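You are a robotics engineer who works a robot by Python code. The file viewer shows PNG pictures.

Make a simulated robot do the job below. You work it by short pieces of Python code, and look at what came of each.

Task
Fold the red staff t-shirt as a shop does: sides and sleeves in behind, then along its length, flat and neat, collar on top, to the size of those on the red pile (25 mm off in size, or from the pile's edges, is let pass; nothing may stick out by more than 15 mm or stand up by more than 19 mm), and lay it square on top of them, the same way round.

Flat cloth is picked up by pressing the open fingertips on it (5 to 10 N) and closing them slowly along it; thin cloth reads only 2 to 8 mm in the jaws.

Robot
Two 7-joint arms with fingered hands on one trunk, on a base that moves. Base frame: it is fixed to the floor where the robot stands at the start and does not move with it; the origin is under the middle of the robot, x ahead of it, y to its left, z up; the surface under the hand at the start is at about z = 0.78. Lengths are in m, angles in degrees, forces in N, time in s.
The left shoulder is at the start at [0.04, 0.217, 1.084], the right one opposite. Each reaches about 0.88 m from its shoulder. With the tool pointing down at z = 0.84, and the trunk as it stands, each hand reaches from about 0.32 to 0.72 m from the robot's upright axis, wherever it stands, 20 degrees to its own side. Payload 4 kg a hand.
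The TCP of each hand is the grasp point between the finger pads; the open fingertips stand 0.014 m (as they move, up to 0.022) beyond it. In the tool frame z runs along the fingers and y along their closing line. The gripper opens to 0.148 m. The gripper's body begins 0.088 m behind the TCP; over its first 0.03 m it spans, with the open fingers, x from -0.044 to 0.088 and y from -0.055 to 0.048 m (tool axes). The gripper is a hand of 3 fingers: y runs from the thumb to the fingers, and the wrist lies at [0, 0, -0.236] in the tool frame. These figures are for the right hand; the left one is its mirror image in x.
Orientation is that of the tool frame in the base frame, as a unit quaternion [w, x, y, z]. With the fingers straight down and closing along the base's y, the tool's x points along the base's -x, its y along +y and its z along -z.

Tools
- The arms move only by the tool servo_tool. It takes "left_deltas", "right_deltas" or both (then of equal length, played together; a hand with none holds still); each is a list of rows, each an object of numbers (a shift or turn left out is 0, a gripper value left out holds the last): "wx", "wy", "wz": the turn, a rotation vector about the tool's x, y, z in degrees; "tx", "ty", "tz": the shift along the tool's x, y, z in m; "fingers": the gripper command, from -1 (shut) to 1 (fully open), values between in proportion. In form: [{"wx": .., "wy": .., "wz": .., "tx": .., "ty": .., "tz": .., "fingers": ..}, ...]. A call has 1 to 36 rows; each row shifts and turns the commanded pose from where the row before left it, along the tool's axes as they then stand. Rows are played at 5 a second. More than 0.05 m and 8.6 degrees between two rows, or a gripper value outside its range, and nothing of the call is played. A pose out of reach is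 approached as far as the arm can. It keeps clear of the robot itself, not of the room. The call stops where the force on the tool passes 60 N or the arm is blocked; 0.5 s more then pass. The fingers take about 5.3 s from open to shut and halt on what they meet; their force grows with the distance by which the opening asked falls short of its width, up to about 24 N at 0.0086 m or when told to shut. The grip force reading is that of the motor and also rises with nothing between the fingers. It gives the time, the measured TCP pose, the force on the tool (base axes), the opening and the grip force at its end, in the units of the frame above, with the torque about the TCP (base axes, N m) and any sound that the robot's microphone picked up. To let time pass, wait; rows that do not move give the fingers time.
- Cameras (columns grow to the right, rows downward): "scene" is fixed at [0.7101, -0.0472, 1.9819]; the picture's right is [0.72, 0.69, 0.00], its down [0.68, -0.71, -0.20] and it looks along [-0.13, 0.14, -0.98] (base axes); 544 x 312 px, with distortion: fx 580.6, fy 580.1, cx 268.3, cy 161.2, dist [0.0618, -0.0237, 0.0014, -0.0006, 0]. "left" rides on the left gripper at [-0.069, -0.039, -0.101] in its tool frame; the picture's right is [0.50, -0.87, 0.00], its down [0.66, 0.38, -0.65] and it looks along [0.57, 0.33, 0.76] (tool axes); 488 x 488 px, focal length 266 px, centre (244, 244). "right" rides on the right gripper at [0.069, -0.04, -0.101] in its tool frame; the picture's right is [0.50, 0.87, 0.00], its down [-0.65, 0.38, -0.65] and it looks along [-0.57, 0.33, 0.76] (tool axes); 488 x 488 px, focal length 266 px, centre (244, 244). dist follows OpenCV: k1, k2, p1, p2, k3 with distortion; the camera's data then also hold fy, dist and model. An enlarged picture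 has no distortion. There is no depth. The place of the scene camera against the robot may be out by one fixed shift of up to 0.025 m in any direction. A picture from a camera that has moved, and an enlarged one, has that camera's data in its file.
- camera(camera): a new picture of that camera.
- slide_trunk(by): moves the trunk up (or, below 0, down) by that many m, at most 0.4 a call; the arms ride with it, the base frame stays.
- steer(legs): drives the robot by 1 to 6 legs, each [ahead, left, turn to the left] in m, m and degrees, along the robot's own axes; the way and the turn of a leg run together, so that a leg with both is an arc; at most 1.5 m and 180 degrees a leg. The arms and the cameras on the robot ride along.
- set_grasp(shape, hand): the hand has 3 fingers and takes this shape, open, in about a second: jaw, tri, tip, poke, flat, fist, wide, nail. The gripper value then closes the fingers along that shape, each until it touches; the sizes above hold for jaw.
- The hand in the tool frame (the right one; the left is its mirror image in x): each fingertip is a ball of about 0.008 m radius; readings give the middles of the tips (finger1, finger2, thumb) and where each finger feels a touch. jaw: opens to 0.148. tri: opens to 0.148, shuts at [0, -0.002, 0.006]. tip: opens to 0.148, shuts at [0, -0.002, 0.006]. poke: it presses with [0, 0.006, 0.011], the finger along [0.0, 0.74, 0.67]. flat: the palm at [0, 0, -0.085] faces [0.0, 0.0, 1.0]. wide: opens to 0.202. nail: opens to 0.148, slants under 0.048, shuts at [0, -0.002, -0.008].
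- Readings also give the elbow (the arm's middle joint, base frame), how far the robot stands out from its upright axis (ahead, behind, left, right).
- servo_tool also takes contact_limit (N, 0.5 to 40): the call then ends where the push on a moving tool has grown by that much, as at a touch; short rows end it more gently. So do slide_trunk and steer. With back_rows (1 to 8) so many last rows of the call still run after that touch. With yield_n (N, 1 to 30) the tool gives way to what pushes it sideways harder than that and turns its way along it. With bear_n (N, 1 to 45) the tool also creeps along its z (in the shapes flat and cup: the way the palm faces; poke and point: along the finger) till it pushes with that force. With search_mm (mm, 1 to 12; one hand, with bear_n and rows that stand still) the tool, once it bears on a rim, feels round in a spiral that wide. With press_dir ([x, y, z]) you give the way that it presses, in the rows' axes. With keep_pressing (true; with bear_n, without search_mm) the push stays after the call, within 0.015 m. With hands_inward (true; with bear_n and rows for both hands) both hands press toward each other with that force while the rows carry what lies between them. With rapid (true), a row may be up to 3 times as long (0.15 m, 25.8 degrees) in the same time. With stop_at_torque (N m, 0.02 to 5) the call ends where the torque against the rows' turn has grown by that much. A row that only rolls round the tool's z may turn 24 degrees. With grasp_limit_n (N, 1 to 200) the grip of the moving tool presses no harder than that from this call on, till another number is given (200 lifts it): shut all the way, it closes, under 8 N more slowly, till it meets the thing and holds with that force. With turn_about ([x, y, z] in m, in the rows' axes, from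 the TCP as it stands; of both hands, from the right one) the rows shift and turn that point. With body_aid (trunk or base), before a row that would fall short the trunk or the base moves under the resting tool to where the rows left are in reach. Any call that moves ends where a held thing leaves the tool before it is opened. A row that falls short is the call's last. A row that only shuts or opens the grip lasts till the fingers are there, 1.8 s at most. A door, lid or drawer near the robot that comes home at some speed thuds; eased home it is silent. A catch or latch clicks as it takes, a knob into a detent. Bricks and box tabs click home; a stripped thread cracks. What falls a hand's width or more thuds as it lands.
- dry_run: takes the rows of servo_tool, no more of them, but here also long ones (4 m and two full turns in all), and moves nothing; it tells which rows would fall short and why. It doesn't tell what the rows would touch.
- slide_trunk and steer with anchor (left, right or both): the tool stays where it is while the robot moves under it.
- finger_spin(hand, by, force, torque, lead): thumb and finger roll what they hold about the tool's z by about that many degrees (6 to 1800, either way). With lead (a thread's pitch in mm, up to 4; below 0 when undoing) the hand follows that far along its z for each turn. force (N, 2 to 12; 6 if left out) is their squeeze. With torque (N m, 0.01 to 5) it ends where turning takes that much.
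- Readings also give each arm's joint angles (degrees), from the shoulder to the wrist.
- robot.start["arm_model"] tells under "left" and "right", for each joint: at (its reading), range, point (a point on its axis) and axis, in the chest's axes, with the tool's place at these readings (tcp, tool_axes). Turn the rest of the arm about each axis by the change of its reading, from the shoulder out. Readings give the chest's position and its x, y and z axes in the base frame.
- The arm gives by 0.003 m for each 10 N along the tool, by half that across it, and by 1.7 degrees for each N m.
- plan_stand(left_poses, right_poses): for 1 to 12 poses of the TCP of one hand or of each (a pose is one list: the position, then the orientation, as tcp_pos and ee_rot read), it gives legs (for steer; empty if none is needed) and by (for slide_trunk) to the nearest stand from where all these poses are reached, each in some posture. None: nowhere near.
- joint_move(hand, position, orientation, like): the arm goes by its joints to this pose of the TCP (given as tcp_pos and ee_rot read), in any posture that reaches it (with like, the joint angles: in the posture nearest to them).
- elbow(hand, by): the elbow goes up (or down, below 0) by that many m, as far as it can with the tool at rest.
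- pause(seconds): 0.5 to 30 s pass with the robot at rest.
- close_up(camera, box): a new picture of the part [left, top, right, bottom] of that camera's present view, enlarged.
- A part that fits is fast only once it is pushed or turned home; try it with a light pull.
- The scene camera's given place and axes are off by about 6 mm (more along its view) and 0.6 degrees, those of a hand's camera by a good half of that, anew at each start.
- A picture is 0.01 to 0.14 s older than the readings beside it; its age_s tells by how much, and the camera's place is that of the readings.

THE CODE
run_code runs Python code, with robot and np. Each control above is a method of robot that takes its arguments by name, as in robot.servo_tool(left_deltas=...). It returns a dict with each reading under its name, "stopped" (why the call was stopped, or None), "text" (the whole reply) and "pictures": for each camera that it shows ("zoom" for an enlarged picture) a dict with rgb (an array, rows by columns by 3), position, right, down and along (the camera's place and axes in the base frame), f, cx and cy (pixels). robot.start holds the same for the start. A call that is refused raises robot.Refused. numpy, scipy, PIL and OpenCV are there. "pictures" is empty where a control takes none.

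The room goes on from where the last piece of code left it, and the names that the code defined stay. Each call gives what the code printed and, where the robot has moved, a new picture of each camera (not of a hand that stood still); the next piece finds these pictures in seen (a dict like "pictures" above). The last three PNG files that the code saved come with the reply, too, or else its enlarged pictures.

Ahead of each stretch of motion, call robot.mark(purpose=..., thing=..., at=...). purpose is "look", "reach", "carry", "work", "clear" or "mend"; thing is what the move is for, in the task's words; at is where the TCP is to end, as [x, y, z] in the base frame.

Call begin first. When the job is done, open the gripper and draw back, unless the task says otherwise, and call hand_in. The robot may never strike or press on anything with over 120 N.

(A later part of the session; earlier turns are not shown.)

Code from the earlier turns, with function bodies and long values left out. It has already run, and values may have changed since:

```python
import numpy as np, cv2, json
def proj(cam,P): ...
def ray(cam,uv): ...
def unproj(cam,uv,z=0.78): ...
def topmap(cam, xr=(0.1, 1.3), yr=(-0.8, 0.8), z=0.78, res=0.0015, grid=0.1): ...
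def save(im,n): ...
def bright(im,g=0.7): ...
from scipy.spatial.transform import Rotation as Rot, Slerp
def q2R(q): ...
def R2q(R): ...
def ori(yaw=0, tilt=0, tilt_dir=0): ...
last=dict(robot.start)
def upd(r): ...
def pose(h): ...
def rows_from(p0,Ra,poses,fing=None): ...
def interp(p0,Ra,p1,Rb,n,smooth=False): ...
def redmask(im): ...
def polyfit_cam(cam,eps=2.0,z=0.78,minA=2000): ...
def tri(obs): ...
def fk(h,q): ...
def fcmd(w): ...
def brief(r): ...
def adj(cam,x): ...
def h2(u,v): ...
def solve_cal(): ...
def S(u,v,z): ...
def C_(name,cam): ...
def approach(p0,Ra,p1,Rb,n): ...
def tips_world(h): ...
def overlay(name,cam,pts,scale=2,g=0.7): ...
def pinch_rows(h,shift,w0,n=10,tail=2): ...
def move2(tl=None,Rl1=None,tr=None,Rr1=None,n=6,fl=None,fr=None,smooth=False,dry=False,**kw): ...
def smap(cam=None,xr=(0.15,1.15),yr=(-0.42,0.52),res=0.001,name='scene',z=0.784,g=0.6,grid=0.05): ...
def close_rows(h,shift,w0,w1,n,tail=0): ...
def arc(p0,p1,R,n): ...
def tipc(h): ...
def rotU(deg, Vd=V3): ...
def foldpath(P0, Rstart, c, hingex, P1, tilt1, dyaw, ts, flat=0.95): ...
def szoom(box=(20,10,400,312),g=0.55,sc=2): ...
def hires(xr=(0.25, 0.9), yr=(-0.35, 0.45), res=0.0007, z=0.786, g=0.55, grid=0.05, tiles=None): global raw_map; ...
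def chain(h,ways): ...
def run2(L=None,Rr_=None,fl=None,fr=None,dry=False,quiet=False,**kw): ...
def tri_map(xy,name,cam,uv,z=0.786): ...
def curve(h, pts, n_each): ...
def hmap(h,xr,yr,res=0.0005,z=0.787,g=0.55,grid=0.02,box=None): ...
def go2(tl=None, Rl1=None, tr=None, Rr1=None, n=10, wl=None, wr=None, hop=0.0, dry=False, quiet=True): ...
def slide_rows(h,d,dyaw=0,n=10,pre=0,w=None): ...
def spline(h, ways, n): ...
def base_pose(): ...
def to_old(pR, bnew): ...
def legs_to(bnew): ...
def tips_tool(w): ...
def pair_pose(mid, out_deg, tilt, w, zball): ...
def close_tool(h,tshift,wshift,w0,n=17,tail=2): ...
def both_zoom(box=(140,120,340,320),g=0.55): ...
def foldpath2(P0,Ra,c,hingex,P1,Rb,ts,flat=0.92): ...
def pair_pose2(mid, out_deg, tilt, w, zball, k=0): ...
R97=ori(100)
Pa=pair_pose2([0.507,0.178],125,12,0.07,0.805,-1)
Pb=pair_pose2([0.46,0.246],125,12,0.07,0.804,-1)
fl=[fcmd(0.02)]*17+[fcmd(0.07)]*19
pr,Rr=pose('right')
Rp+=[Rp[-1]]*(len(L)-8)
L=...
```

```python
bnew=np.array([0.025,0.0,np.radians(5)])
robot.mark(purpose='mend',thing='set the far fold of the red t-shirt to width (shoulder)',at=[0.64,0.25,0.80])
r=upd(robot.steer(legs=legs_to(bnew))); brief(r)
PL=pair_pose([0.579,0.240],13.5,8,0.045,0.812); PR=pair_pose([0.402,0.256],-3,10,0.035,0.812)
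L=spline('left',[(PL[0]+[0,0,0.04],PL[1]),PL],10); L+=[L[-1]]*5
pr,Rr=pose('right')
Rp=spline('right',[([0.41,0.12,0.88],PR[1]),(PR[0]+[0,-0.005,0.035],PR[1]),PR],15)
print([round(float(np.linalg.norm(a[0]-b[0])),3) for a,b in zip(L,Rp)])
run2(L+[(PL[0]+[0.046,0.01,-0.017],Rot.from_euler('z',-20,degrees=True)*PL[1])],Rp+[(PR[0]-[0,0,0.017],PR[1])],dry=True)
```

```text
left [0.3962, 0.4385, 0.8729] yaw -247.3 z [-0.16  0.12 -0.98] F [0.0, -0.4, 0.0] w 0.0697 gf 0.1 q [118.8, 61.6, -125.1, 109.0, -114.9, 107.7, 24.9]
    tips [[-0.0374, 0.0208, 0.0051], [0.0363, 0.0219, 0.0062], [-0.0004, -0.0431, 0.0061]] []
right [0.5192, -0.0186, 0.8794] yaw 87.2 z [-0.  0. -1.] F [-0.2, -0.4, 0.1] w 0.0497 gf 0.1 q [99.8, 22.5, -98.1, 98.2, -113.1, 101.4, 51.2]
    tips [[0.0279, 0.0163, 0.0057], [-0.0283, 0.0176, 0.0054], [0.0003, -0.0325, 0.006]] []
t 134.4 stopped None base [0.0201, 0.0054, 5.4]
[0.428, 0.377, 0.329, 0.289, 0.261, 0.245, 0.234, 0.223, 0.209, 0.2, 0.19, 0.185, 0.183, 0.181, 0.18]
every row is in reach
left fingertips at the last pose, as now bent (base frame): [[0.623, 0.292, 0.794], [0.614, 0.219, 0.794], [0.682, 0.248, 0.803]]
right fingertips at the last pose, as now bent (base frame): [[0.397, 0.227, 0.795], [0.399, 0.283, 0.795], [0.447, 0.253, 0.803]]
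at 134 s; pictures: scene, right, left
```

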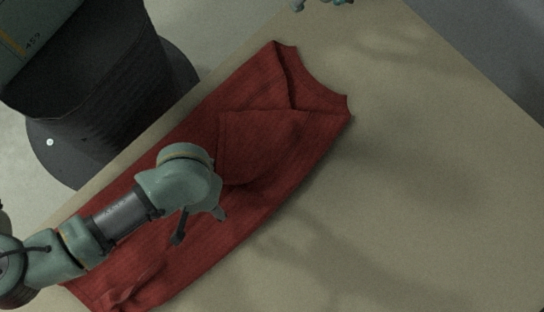

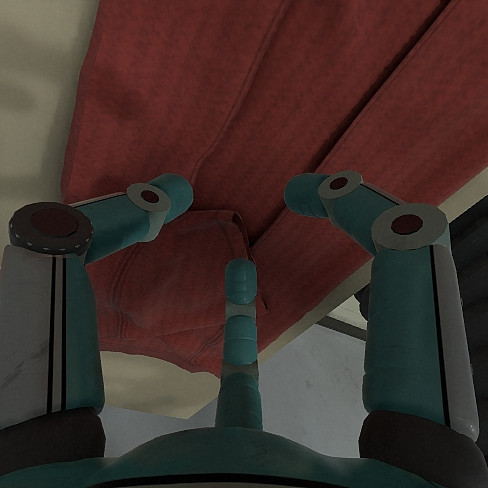

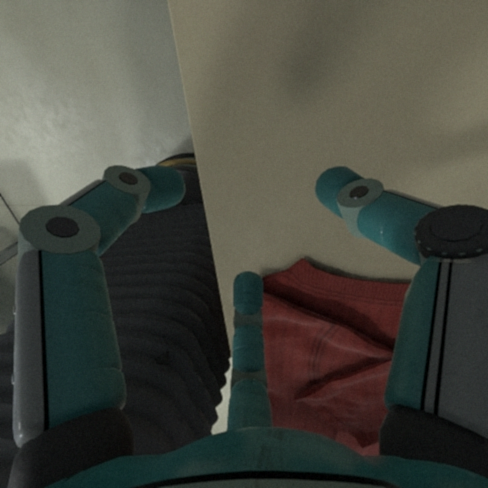

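```python
r=run2(L,Rp,fcmd(0.045),fcmd(0.035),quiet=True)
if not r['stopped']:
    p,R=pose('left'); R2=Rot.from_euler('z',-18,degrees=True)*R
    m=(tips_tool(0.045)[0]+tips_tool(0.045)[1])/2
    p2=p+R.apply(m)+[0.046,0.010,0]-R2.apply(m)
    Lr=[dict(tz=0.003)]*3+[{}]*4+rows_from(p,R,interp(p,R,p2,R2,10))
    Rw=[dict(tz=0.003)]*3+[{}]*14
    r=upd(robot.servo_tool(left_deltas=Lr,right_deltas=Rw,bear_n=3)); brief(r)
save(hires(xr=(0.25,0.75),yr=(-0.38,0.42)),'m1.png')
save(hmap('left',(0.33,0.72),(0.0,0.40),res=0.0005),'m2.png')
```

```text
left [0.6424, 0.2487, 0.8021] yaw 85.5 z [ 0.14 -0.01 -0.99] F [-1.9, -0.3, 1.2] w 0.0439 gf 0.0 q [94.3, 26.2, -108.2, 70.1, -108.9, 81.9, 10.3]
    tips [[-0.0259, 0.0149, 0.0058], [0.0272, 0.0147, 0.0059], [0.0005, -0.0312, 0.0053]] []
right [0.4166, 0.2547, 0.8008] yaw 87.2 z [ 0.17 -0.01 -0.98] F [1.0, -0.4, 2.5] w 0.0359 gf 0.1 q [91.7, -21.4, -101.7, 75.7, -125.1, 97.3, 76.7]
    tips [[0.0225, 0.0125, 0.0054], [-0.0218, 0.0121, 0.0064], [-0.0001, -0.0254, 0.0057]] []
t 141.9 stopped None base [0.0201, 0.0054, 5.4]
at 142 s; pictures: scene, right, left, m1.png, m2.png
```

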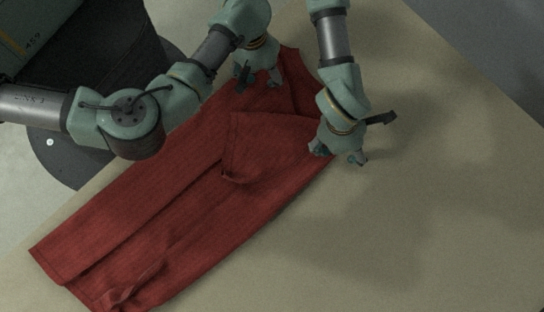

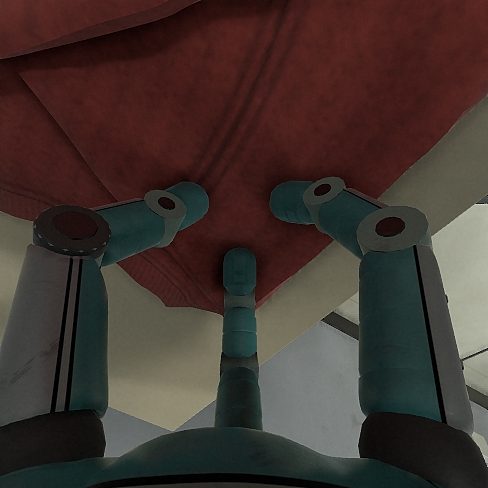

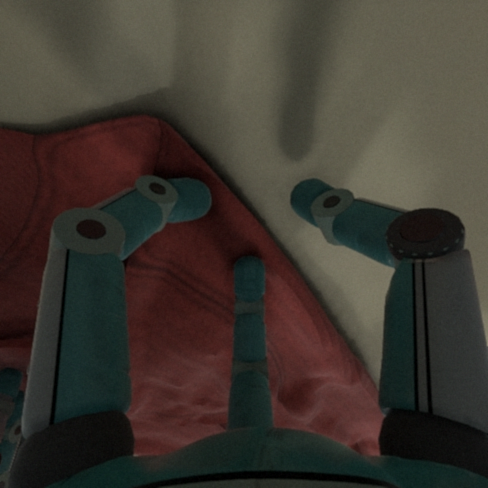

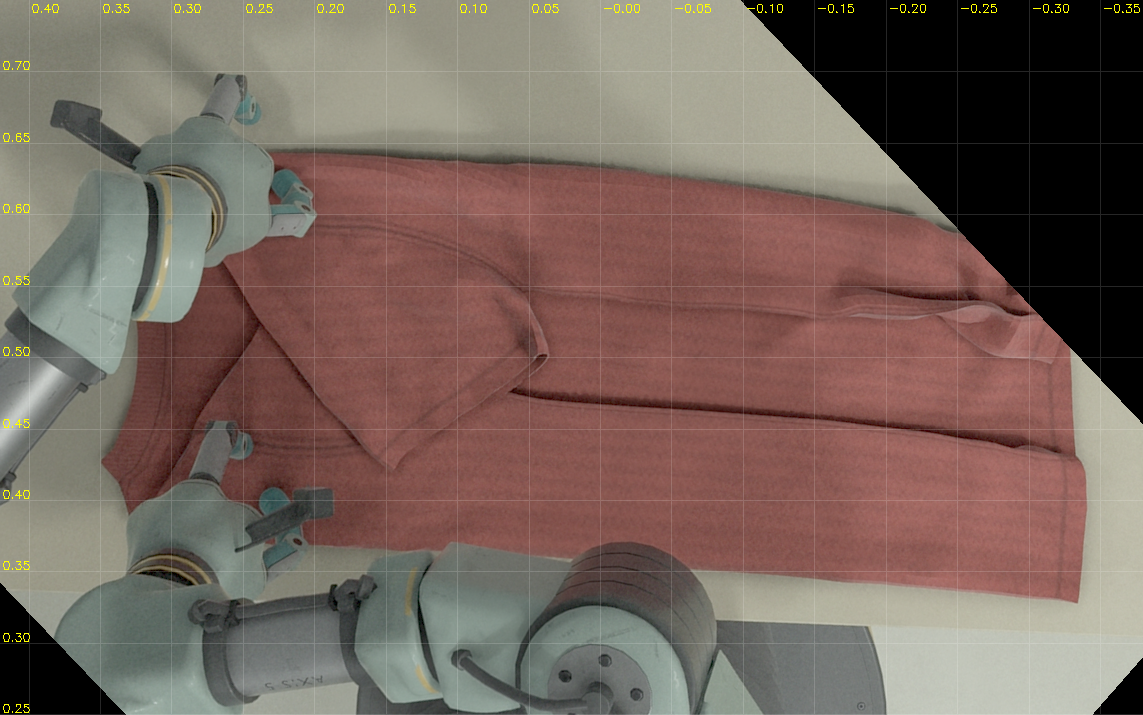

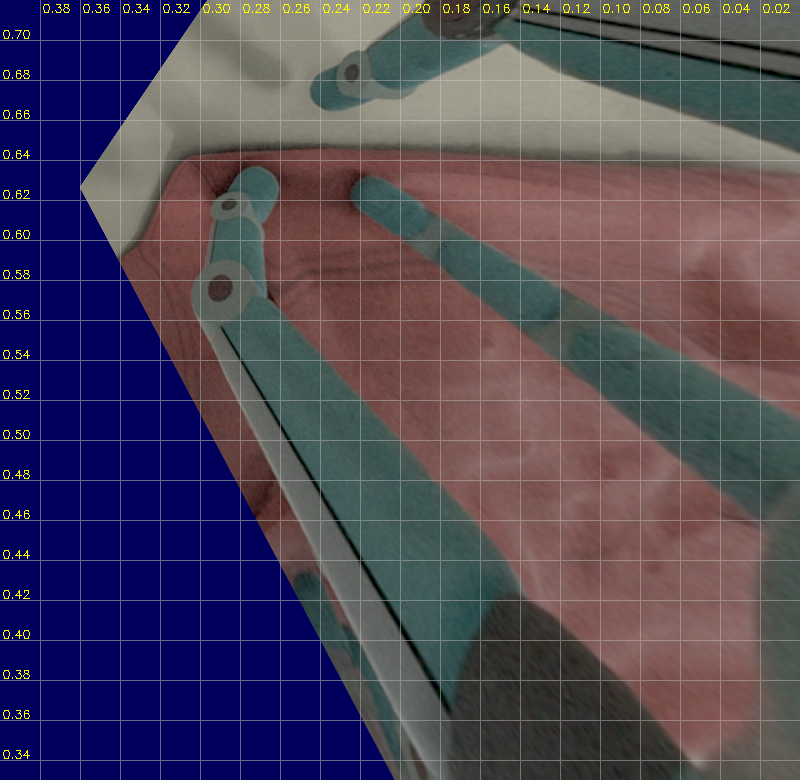

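```python
pl,Rl=pose('left'); pr,Rr=pose('right')
bnew=np.array([0.055,-0.06,np.radians(-14)])
PL=pair_pose([0.368,-0.280],-3,10,0.035,0.812)
PRc=np.array([0.541,-0.280,0.825])
robot.mark(purpose='mend',thing='spread the far hem corner of the red t-shirt',at=[0.562,-0.298,0.80])
HL=to_old((np.array([0.40,-0.03,0.875]),PL[1]),bnew); HR=to_old((np.array([0.53,-0.27,0.885]),ori(27)),bnew)
print(HL[0],HR[0])
L=spline('left',[(pl+[0,0,0.035],Rl),([0.60,0.24,0.88],Rl),HL],14); Rp=spline('right',[(pr+[0,0,0.04],Rr),HR],14)
print([round(float(np.linalg.norm(a[0]-b[0])),3) for a,b in zip(L,Rp)])
run2(L,Rp,dry=True)
```

```text
[0.33554698 0.14829227 0.875     ] [ 0.5378846  -0.03490022  0.885     ]
[0.226, 0.223, 0.2, 0.171, 0.139, 0.105, 0.07, 0.049, 0.065, 0.104, 0.15, 0.195, 0.237, 0.273]
left hand would fall short: row 6, 7 (row 6: the arm would meet the other arm; short by 0.007 m and 1.0 degrees; the last pose is in reach with the trunk moved by 0.15 m; with body_aid the robot looks for a place from which the rows are in reach)
right hand would fall short: row 7 (row 7: the arm would meet the other arm; short by 0.018 m and 3.0 degrees; another posture of the arm reaches the last pose; with body_aid the robot looks for a place from which the rows are in reach)
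left fingertips at the last pose, as now bent (base frame): [[0.314, 0.169, 0.865], [0.329, 0.118, 0.865], [0.365, 0.157, 0.873]]
right fingertips at the last pose, as now bent (base frame): [[0.513, -0.043, 0.879], [0.544, -0.012, 0.879], [0.556, -0.053, 0.879]]
at 142 s; pictures: scene
```

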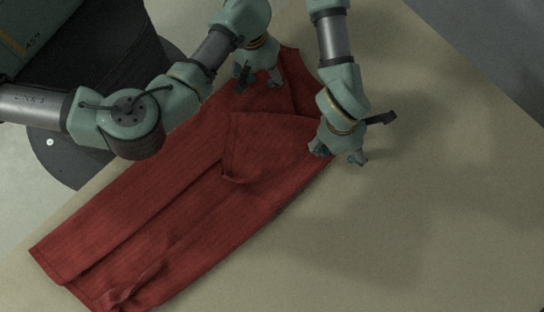

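```python
L=spline('left',[(pl+[0,0,0.04],Rl),([0.57,0.25,0.885],Rl)],11); Rp=spline('right',[(pr+[0,0,0.04],Rr),([0.44,0.08,0.88],ori(70)),HR],11)
print([round(float(np.linalg.norm(a[0]-b[0])),3) for a,b in zip(L,Rp)])
t=robot.dry_run(left_deltas=rows_from(pl,Rl,L),right_deltas=rows_from(pr,Rr,Rp))['text']; print(t[:200])
if t.startswith('every'):
    r=run2(L,Rp,None,[None]*3+[fcmd(0.045)]*8,quiet=True)
    r=upd(robot.steer(legs=legs_to(bnew))); brief(r)
    save(hires(xr=(0.25,0.75),yr=(-0.38,0.42)),'m1.png')
    save(hmap('right',(0.42,0.66),(-0.38,-0.12),res=0.0003),'m2.png')
```

```text
[0.227, 0.227, 0.226, 0.231, 0.243, 0.256, 0.261, 0.265, 0.27, 0.278, 0.287]
every row is in reach
left fingertips at the last pose, as now bent (base frame): [[0.557, 0.277, 0.876], [0.553, 0.224, 0.876], [0.601, 0.248, 0.883]]
right fingertips at the last pose, as now bent (
Traceback (most recent call last):
  File "code62", line 6, in <module>
    r=run2(L,Rp,None,[None]*3+[fcmd(0.045)]*8,quiet=True)
  File "code32", line 12, in run2
    r=upd(robot.servo_tool(**a,**kw))
          ~~~~~~~~~~~~~~~~^^^^^^^^^^
Refused: row 5 steps farther than a row can; nothing moved
at 142 s; pictures: scene
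```

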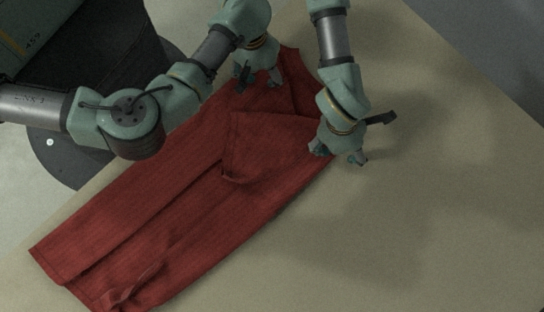

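```python
L=spline('left',[(pl+[0,0,0.04],Rl),([0.57,0.25,0.885],Rl)],14); Rp=spline('right',[(pr+[0,0,0.04],Rr),([0.44,0.08,0.88],ori(70)),HR],14)
r=run2(L,Rp,None,[None]*3+[fcmd(0.045)]*11,quiet=True)
r=upd(robot.steer(legs=legs_to(bnew))); brief(r)
save(hires(xr=(0.25,0.75),yr=(-0.38,0.42)),'m1.png')
save(hmap('right',(0.42,0.66),(-0.38,-0.12),res=0.0003),'m2.png')
```

```text
left [0.6556, -0.0128, 0.8841] yaw 65.9 z [ 0.13 -0.06 -0.99] F [-0.4, 0.1, -0.1] w 0.0446 gf 0.0 q [105.4, 36.0, -107.9, 93.4, -110.4, 89.2, 19.8]
    tips [[-0.0268, 0.0152, 0.0057], [0.0255, 0.0153, 0.0062], [0.0005, -0.0312, 0.0053]] []
right [0.5295, -0.2714, 0.8844] yaw 26.8 z [-0.  0. -1.] F [0.1, -0.6, 0.4] w 0.0444 gf 0.0 q [98.2, 24.2, -95.2, 95.5, -116.3, 105.8, 86.2]
    tips [[0.0264, 0.0163, 0.0057], [-0.0254, 0.0156, 0.0054], [-0.0001, -0.0311, 0.0064]] []
t 147.2 stopped None base [0.0569, -0.0651, -14.2]
at 147 s; pictures: scene, right, left, m1.png, m2.png
```

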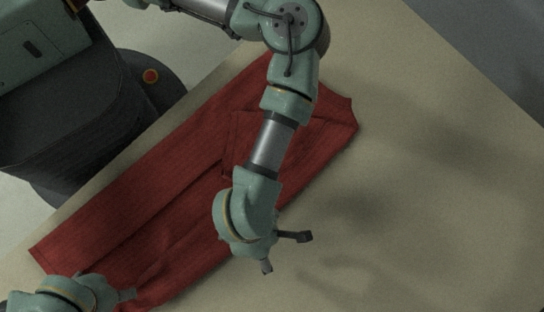

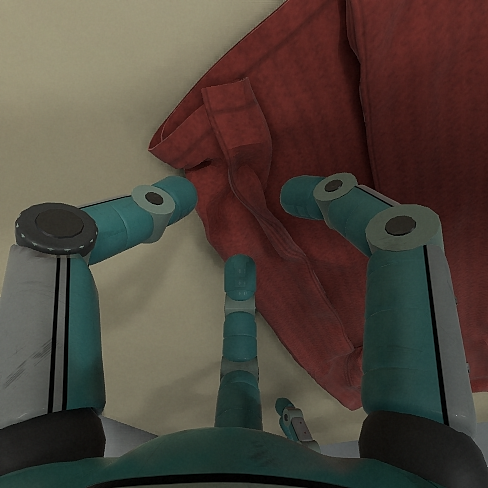

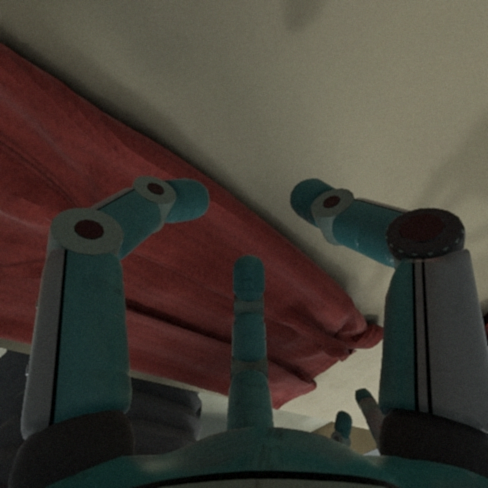

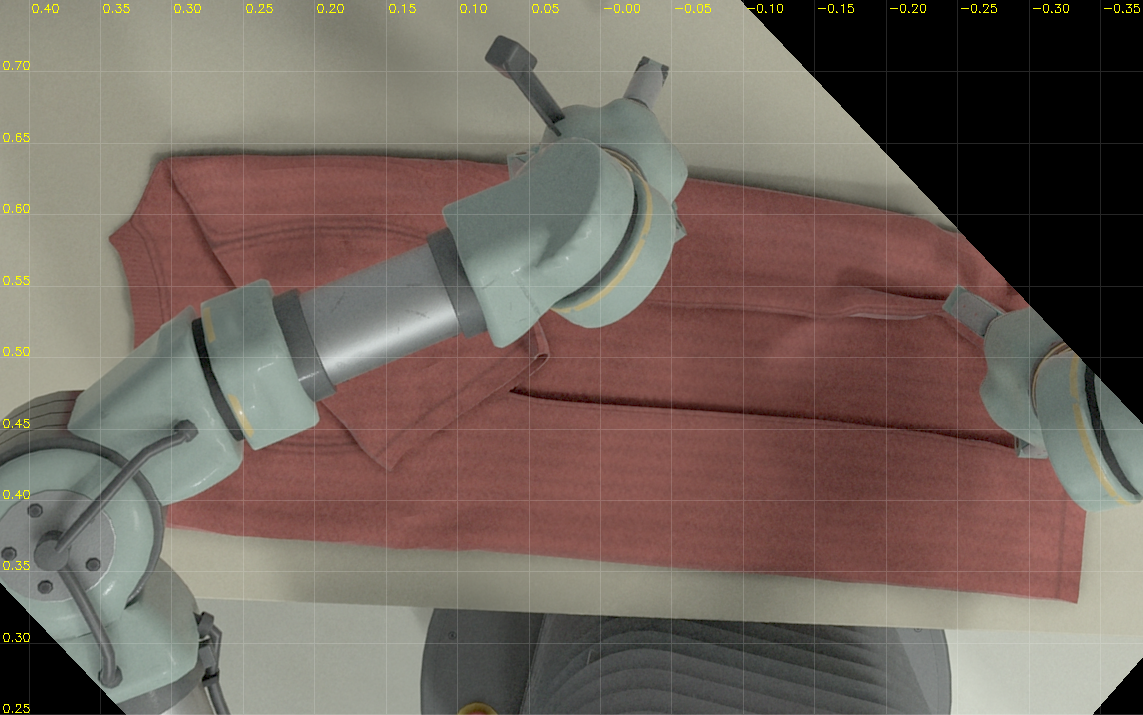

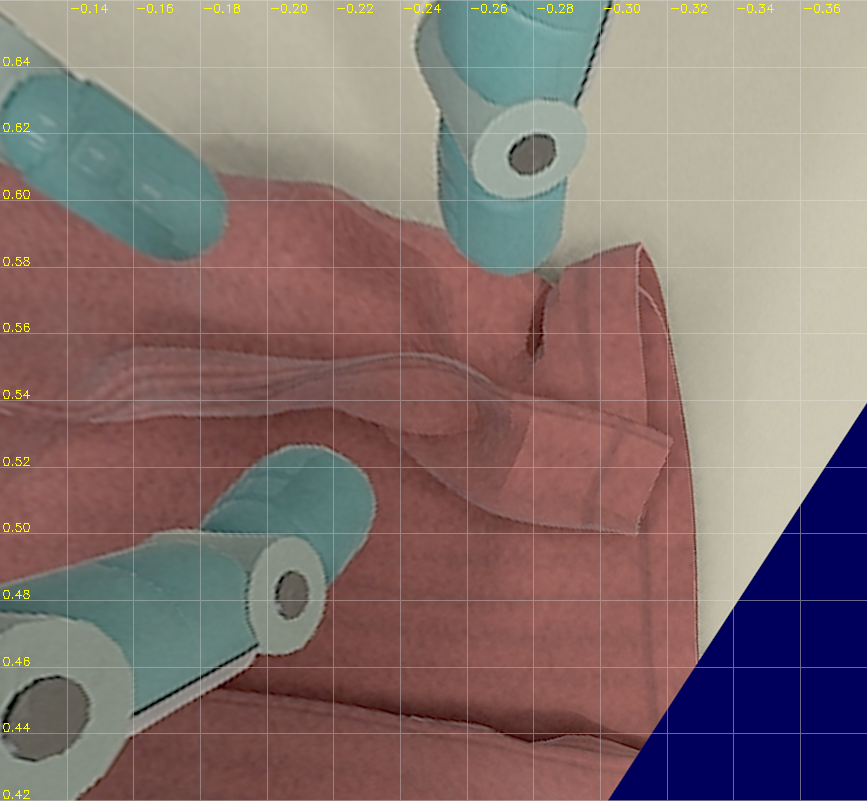

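```python
PL=pair_pose([0.370,-0.238],-3,10,0.035,0.810)
L=spline('left',[([0.44,-0.06,0.885],PL[1]),(PL[0]+[0,0.01,0.035],PL[1]),PL],15)
pr,Rr=pose('right')
Rp=spline('right',[([0.553,-0.285,0.86],ori(27)),([0.553,-0.285,0.816],ori(27))],15)
print([round(float(np.linalg.norm(a[0]-b[0])),3) for a,b in zip(L,Rp)])
t=robot.dry_run(left_deltas=rows_from(*pose('left'),L+[(PL[0]-[0,0,0.016],PL[1])]),right_deltas=rows_from(pr,Rr,Rp+[(np.array([0.565,-0.30,0.798]),ori(27))]))['text']; print(t)
if t.startswith('every'):
    robot.mark(purpose='mend',thing='spread the far hem corner of the red t-shirt',at=[0.563,-0.30,0.80])
    r=run2(L,Rp,fcmd(0.035),fcmd(0.028),quiet=True)
    Lr=[dict(tz=0.003)]*3+[{}]*4
    r=upd(robot.servo_tool(left_deltas=Lr,right_deltas=Lr,bear_n=3)); brief(r)
```

```text
[0.279, 0.27, 0.264, 0.259, 0.257, 0.257, 0.256, 0.254, 0.247, 0.227, 0.206, 0.192, 0.185, 0.181, 0.178]
every row is in reach
left fingertips at the last pose, as now bent (base frame): [[0.369, -0.211, 0.794], [0.367, -0.263, 0.793], [0.413, -0.239, 0.801]]
right fingertips at the last pose, as now bent (base frame): [[0.535, -0.297, 0.792], [0.582, -0.274, 0.792], [0.58, -0.327, 0.792]]
left [0.3844, -0.238, 0.8025] yaw 87.0 z [ 0.18 -0.01 -0.98] F [-1.4, -0.1, 0.8] w 0.0347 gf 0.0 q [94.3, -4.4, -103.1, 111.3, -129.5, 98.7, 97.9]
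    tips [[-0.0209, 0.0126, 0.0058], [0.0224, 0.012, 0.0062], [-0.0001, -0.0253, 0.0052]] []
right [0.5541, -0.2846, 0.8028] yaw 26.8 z [-0.  0. -1.] F [0.0, -0.1, 1.5] w 0.0271 gf 0.1 q [89.9, 22.8, -97.9, 88.3, -120.1, 98.5, 84.3]
    tips [[0.019, 0.011, 0.0057], [-0.0187, 0.0105, 0.005], [0.0004, -0.0216, 0.0052]] []
t 153.3 stopped None base [0.0569, -0.065, -14.1]
at 153 s; pictures: scene, right, left
```

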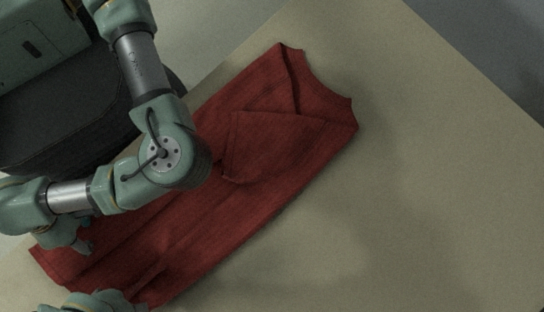

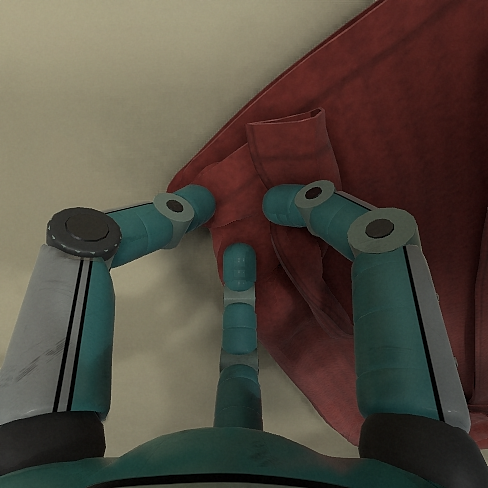

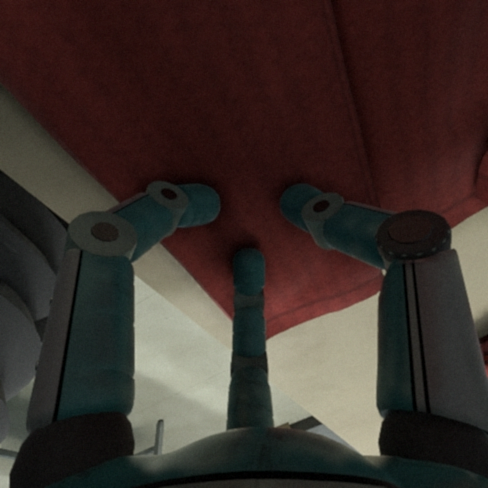

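```python
Rw=slide_rows('right',(0.011,-0.014),0,n=13,pre=2,w=(0.028,0.092))+[{}]
r=upd(robot.servo_tool(left_deltas=[{}]*16,right_deltas=Rw,bear_n=3)); brief(r)
save(hmap('right',(0.42,0.66),(-0.39,-0.12),res=0.0003),'m2.png')
save(hires(xr=(0.25,0.75),yr=(-0.38,0.42)),'m1.png')
```

```text
left [0.3847, -0.2378, 0.8012] yaw 87.0 z [ 0.18 -0.01 -0.98] F [-1.0, 0.1, 2.6] w 0.0359 gf 0.1 q [94.2, -4.4, -103.2, 111.2, -129.6, 98.6, 97.9]
    tips [[-0.0219, 0.0114, 0.0057], [0.0213, 0.0128, 0.006], [-0.0001, -0.0253, 0.0052]] []
right [0.5644, -0.2969, 0.7995] yaw 26.7 z [-0.  0. -1.] F [-0.7, 0.9, 3.4] w 0.0948 gf 0.0 q [89.7, 22.8, -98.2, 84.6, -119.3, 98.1, 80.9]
    tips [[0.0502, 0.0282, 0.0055], [-0.0473, 0.0277, 0.0057], [0.0001, -0.0533, 0.0055]] []
t 157.3 stopped None base [0.0569, -0.065, -14.1]
at 157 s; pictures: scene, right, m2.png, m1.png
```

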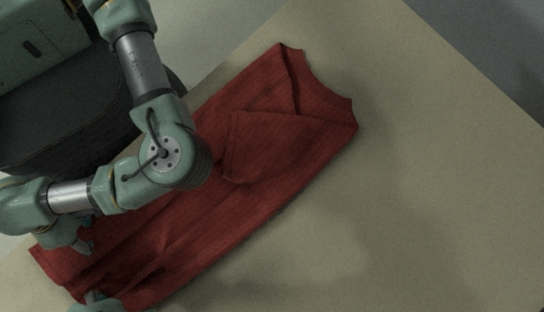

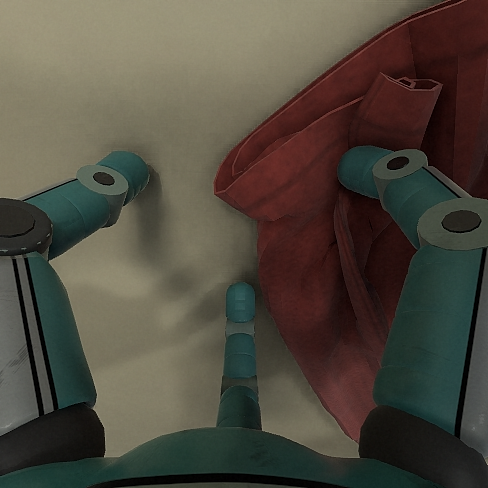

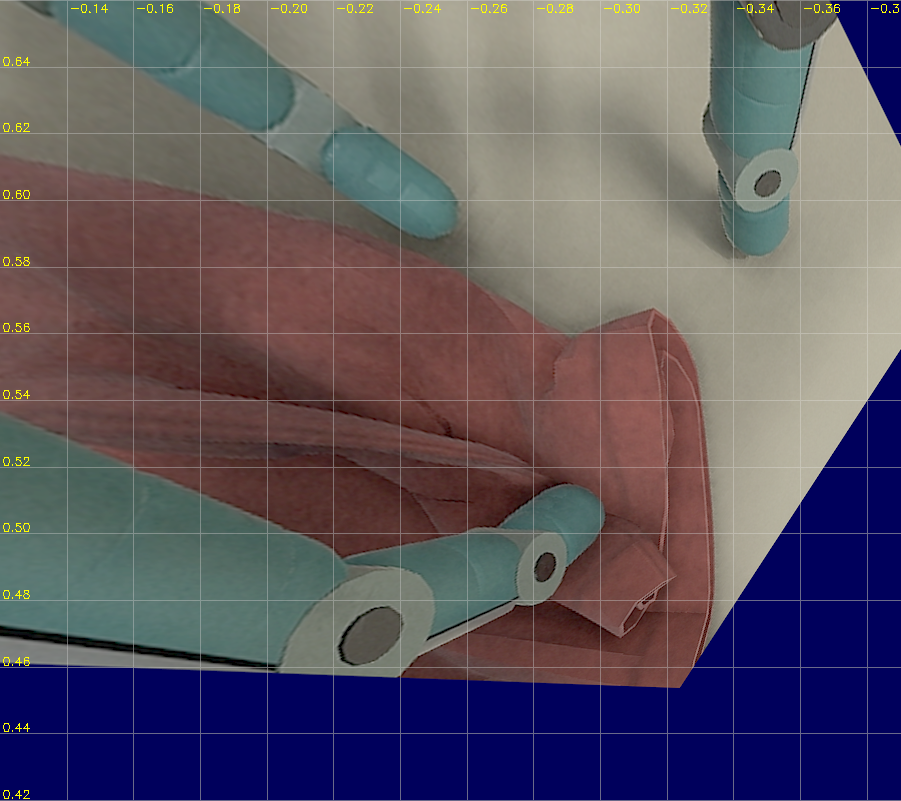

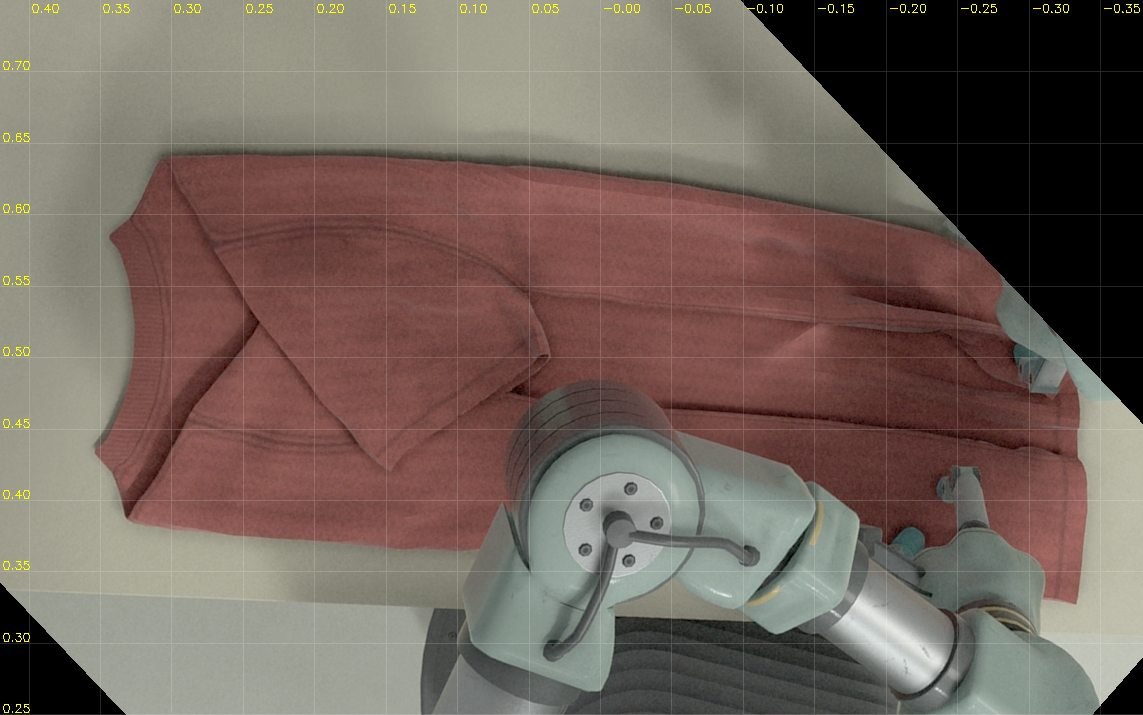

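```python
robot.mark(purpose='mend',thing='draw the far hem corner of the red t-shirt out',at=[0.60,-0.317,0.80])
Rw=slide_rows('right',(0.04,-0.02),0,n=10,pre=1)+[{}]
r=upd(robot.servo_tool(left_deltas=[{}]*12,right_deltas=Rw,bear_n=3)); brief(r)
save(hmap('right',(0.42,0.66),(-0.39,-0.12),res=0.0003),'m2.png')
save(hires(xr=(0.25,0.75),yr=(-0.38,0.42)),'m1.png')
```

```text
left [0.385, -0.2378, 0.8013] yaw 87.1 z [ 0.17 -0.01 -0.98] F [-0.2, -0.4, 3.4] w 0.035 gf 0.0 q [94.2, -4.3, -103.2, 111.3, -129.6, 98.6, 97.9]
    tips [[-0.0219, 0.0129, 0.0054], [0.0213, 0.0128, 0.006], [-0.0001, -0.0253, 0.0052]] []
right [0.6047, -0.3175, 0.7996] yaw 26.7 z [-0.  0. -1.] F [-1.9, 0.8, 2.4] w 0.0932 gf 0.0 q [89.8, 19.3, -98.9, 71.2, -116.9, 97.8, 70.9]
    tips [[0.0462, 0.0271, 0.0052], [-0.0473, 0.0277, 0.0057], [0.0001, -0.0533, 0.0055]] []
t 160.0 stopped None base [0.0569, -0.065, -14.1]
at 160 s; pictures: scene, right, m2.png, m1.png
```

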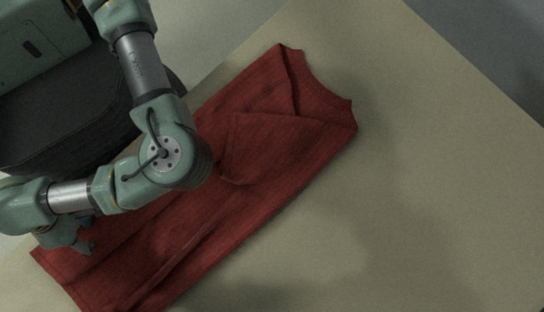

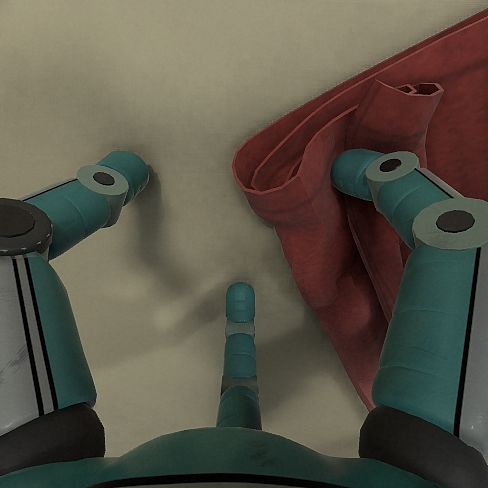

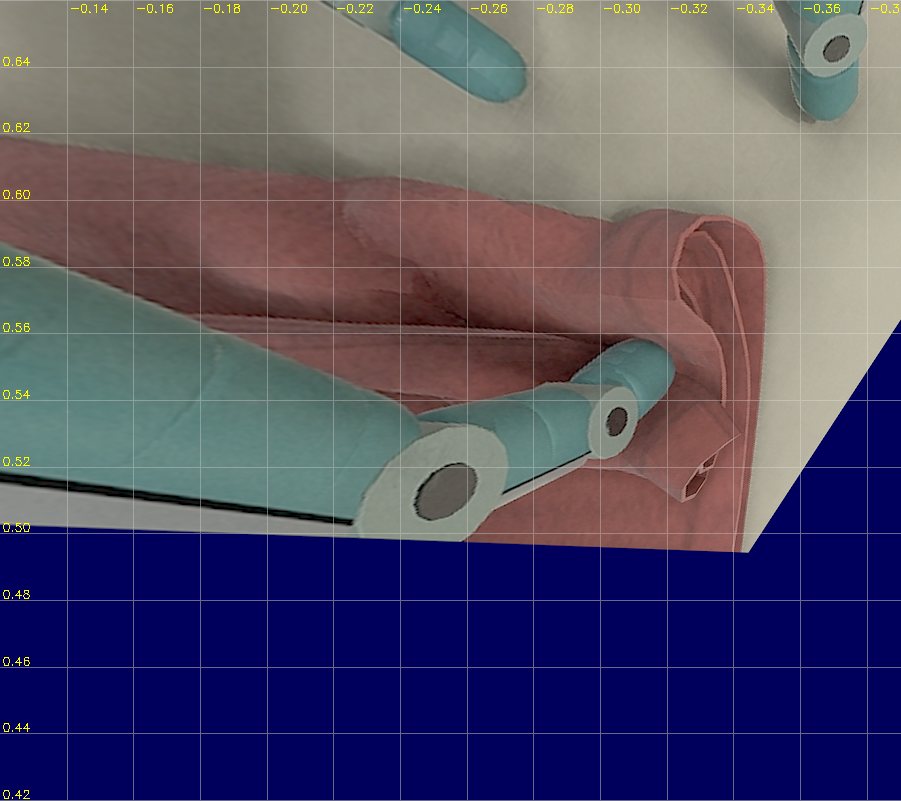

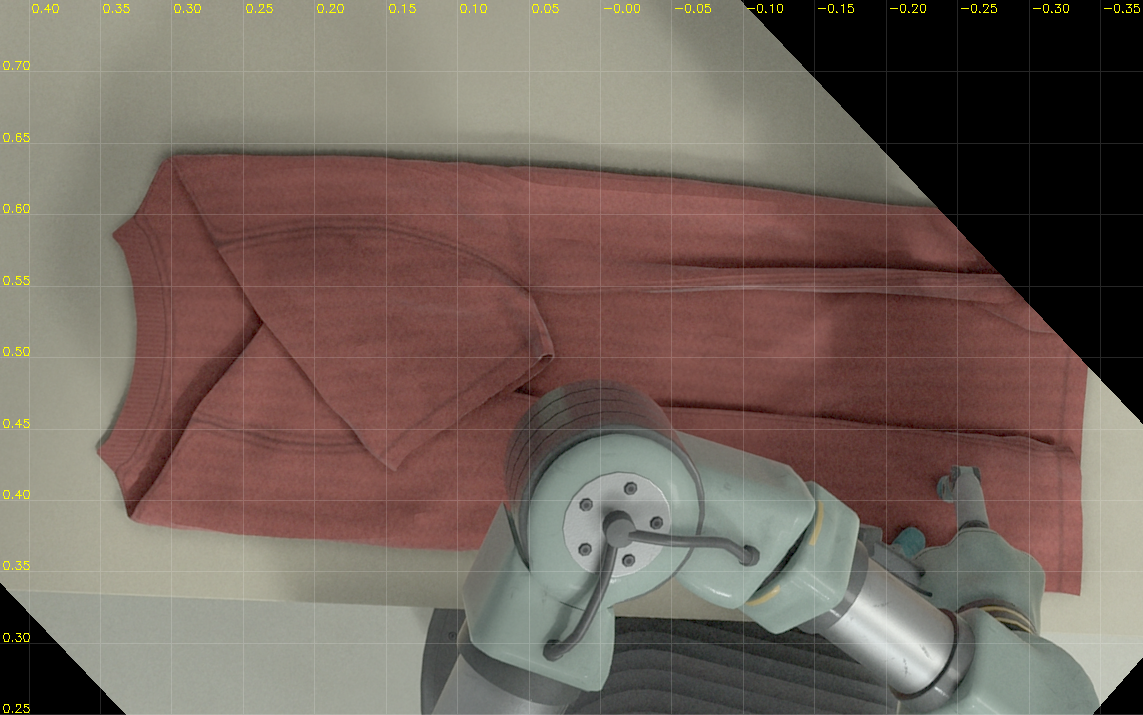

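```python
pr,Rr=pose('right'); Tt=np.array(last['right_fingertips']); Tw=tips_world('right'); iS=int(np.argmin(Tw[:,0])); print(Tw[iS])
cS=Tt[iS]; R15=rotU(15)*Rr
def at(c,P,R): return (np.array(P,float)-R.apply(c),R)
Rp=chain('right',[(*at(cS,[0.556,-0.306,0.812],rotU(8)*Rr),3),(*at(cS,[0.569,-0.30,0.806],R15),3),(*at(cS,[0.552,-0.303,0.7995],R15),3),(*at(cS,[0.475,-0.312,0.798],R15),9),(*at(cS,[0.48,-0.31,0.85],R15),3)])
run2(None,Rp,dry=True)
robot.mark(purpose='work',thing='smooth the far side edge of the red t-shirt at the hem',at=Rp[-4][0].tolist())
r=run2(None,Rp)
save(hmap('right',(0.40,0.66),(-0.39,-0.12),res=0.0003),'m2.png')
save(hires(xr=(0.25,0.75),yr=(-0.38,0.42)),'m1.png')
```

```text
[ 0.55122466 -0.3140431   0.79466769]
every row is in reach
right fingertips at the last pose, as now bent (base frame): [[0.479, -0.311, 0.847], [0.56, -0.268, 0.826], [0.555, -0.362, 0.826]]
left [0.3847, -0.2377, 0.8011] yaw 87.0 z [ 0.17 -0.01 -0.98] F [-0.1, 0.0, 3.6] w 0.0357 gf 0.1 q [94.2, -4.4, -103.2, 111.3, -129.6, 98.6, 97.9]
    tips [[-0.0219, 0.0129, 0.0054], [0.0213, 0.0128, 0.006], [-0.0001, -0.0253, 0.0052]] []
right [0.5333, -0.3136, 0.8394] yaw 26.0 z [-0.26  0.01 -0.97] F [0.4, -0.1, 0.0] w 0.0904 gf 0.1 q [95.3, 20.8, -102.4, 76.1, -109.5, 112.3, 65.8]
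    tips [[0.0455, 0.0266, 0.0047], [-0.0466, 0.0272, 0.0063], [0.0003, -0.0543, 0.0045]] []
t 164.7 stopped None base [0.0569, -0.065, -14.1]
at 165 s; pictures: scene, right, m2.png, m1.png
```

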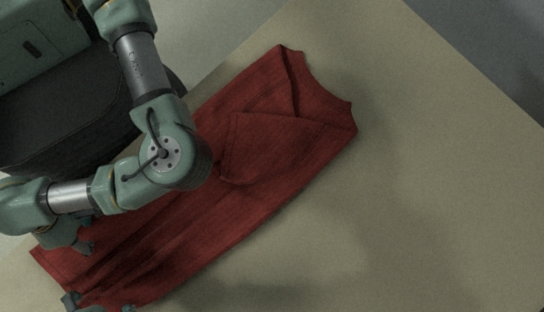

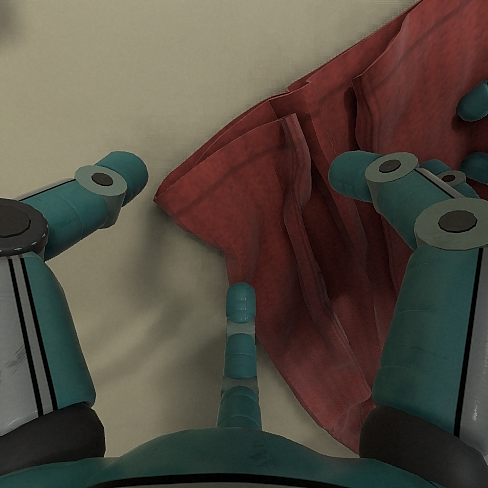

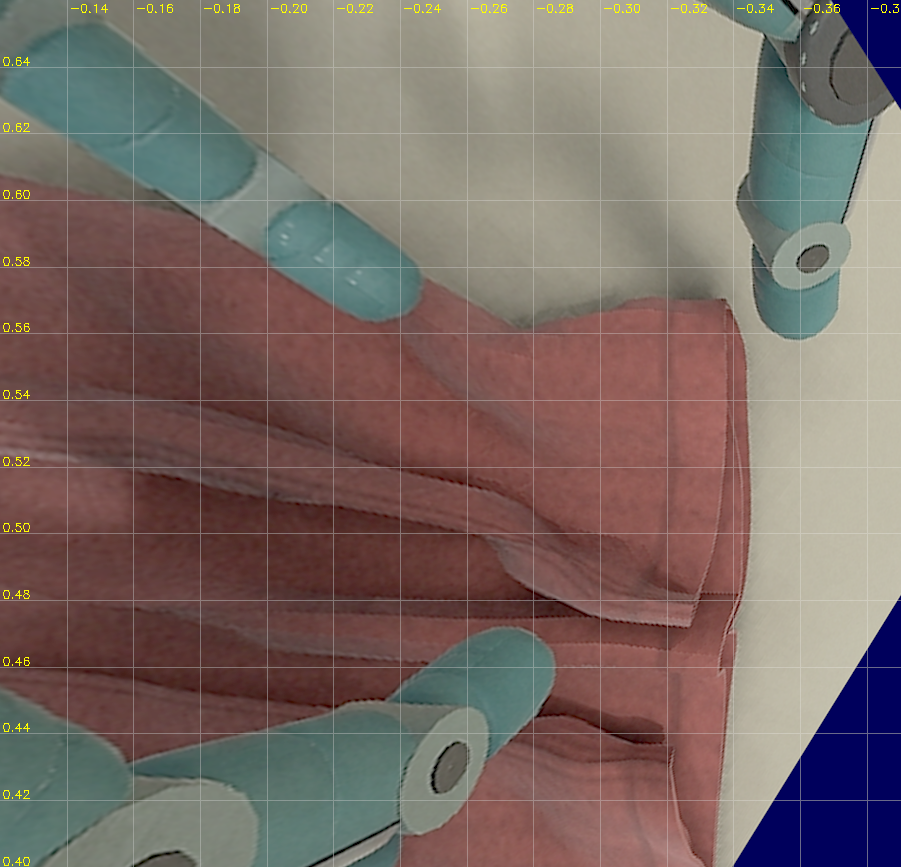

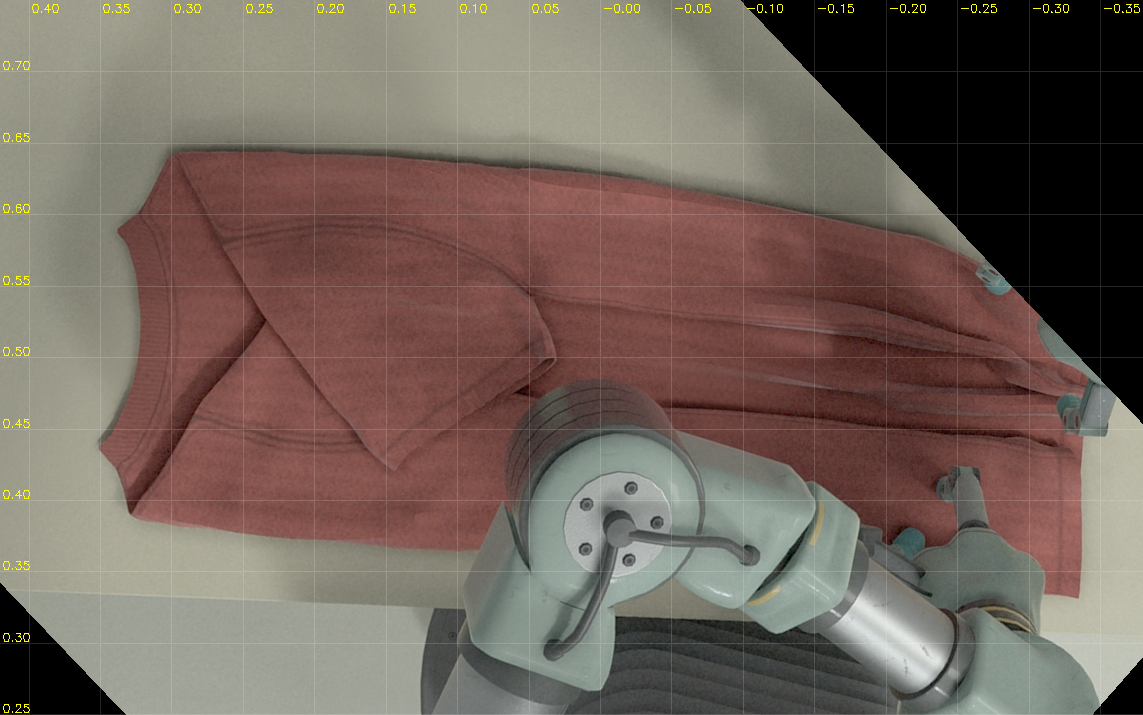

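```python
def lowest(h,poses,ws=None):
    out=[]
    for i,(p,R) in enumerate(poses):
        w=ws[i] if hasattr(ws,'__len__') else ws
        out.append((p+R.apply(tips_tool(w)))[:,2].min()-0.008)
    return round(float(min(out)),4)
PR=pair_pose2([0.538,-0.272],172,10,0.085,0.810,-1)
print(PR[0],np.round(PR[0]+PR[1].apply(tips_tool(0.085)),3), np.degrees((pose('right')[1].inv()*PR[1]).magnitude()))
Rp=spline('right',[(PR[0]+[0,0,0.02],PR[1]),PR],6)
print(lowest('right',Rp,0.09),np.linalg.norm(PR[0]-pose('left')[0]))
run2(None,Rp,dry=True)
```

```text
[ 0.51440735 -0.26868427  0.82029346] [[ 0.532 -0.315  0.81 ]
 [ 0.464 -0.262  0.823]
 [ 0.544 -0.229  0.81 ]] 115.35422023191074
0.8018 0.13473088391914118
every row is in reach
right fingertips at the last pose, as now bent (base frame): [[0.532, -0.318, 0.81], [0.461, -0.262, 0.823], [0.546, -0.226, 0.81]]
at 165 s; pictures: scene
```

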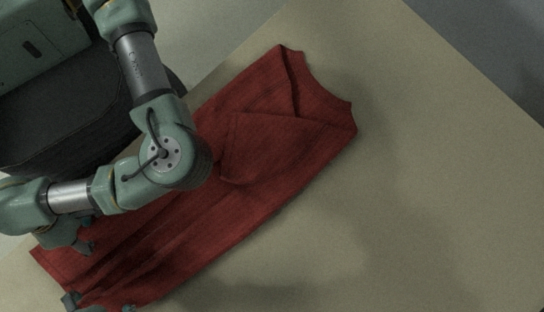

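```python
PR=pair_pose2([0.540,-0.287],175,10,0.058,0.810,-2)
print(np.round(PR[0]+PR[1].apply(tips_tool(0.058)),3), np.degrees((pose('right')[1].inv()*PR[1]).magnitude()))
Rp=spline('right',[(PR[0]+[0,0,0.02],PR[1]),PR],6)
robot.mark(purpose='mend',thing='draw the far hem corner of the red t-shirt out',at=(PR[0]+[0.04,-0.008,-0.016]).tolist())
r=run2(None,Rp,None,fcmd(0.058),quiet=True)
if not r['stopped']:
    Rw=[dict(tz=0.003)]*3+[{}]*4+slide_rows('right',(0.042,-0.008),0,n=10)+[{}]
    r=upd(robot.servo_tool(left_deltas=[{}]*len(Rw),right_deltas=Rw,bear_n=3)); brief(r)
save(hmap('right',(0.40,0.66),(-0.39,-0.12),res=0.0003),'m2.png')
save(hires(xr=(0.25,0.75),yr=(-0.38,0.42)),'m1.png')
```

```text
[[ 0.486 -0.282  0.82 ]
 [ 0.543 -0.255  0.81 ]
 [ 0.537 -0.319  0.81 ]] 5.290245816916214
left [0.3842, -0.238, 0.8013] yaw 86.9 z [ 0.17 -0.01 -0.98] F [-0.5, 0.7, 3.3] w 0.0352 gf 0.1 q [94.2, -4.4, -103.2, 111.3, -129.6, 98.6, 98.0]
    tips [[-0.0219, 0.0129, 0.0054], [0.0213, 0.0128, 0.006], [-0.0001, -0.0253, 0.0052]] []
right [0.5615, -0.2934, 0.8033] yaw 24.8 z [-0.18  0.01 -0.98] F [-1.1, 0.0, 2.7] w 0.0568 gf 0.0 q [91.0, 17.5, -101.0, 72.7, -112.5, 105.7, 71.1]
    tips [[0.0302, 0.0183, 0.0051], [-0.0319, 0.0178, 0.006], [0.0, -0.0369, 0.0063]] []
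t 170.3 stopped None base [0.0569, -0.065, -14.1]
at 170 s; pictures: scene, right, m2.png, m1.png
```

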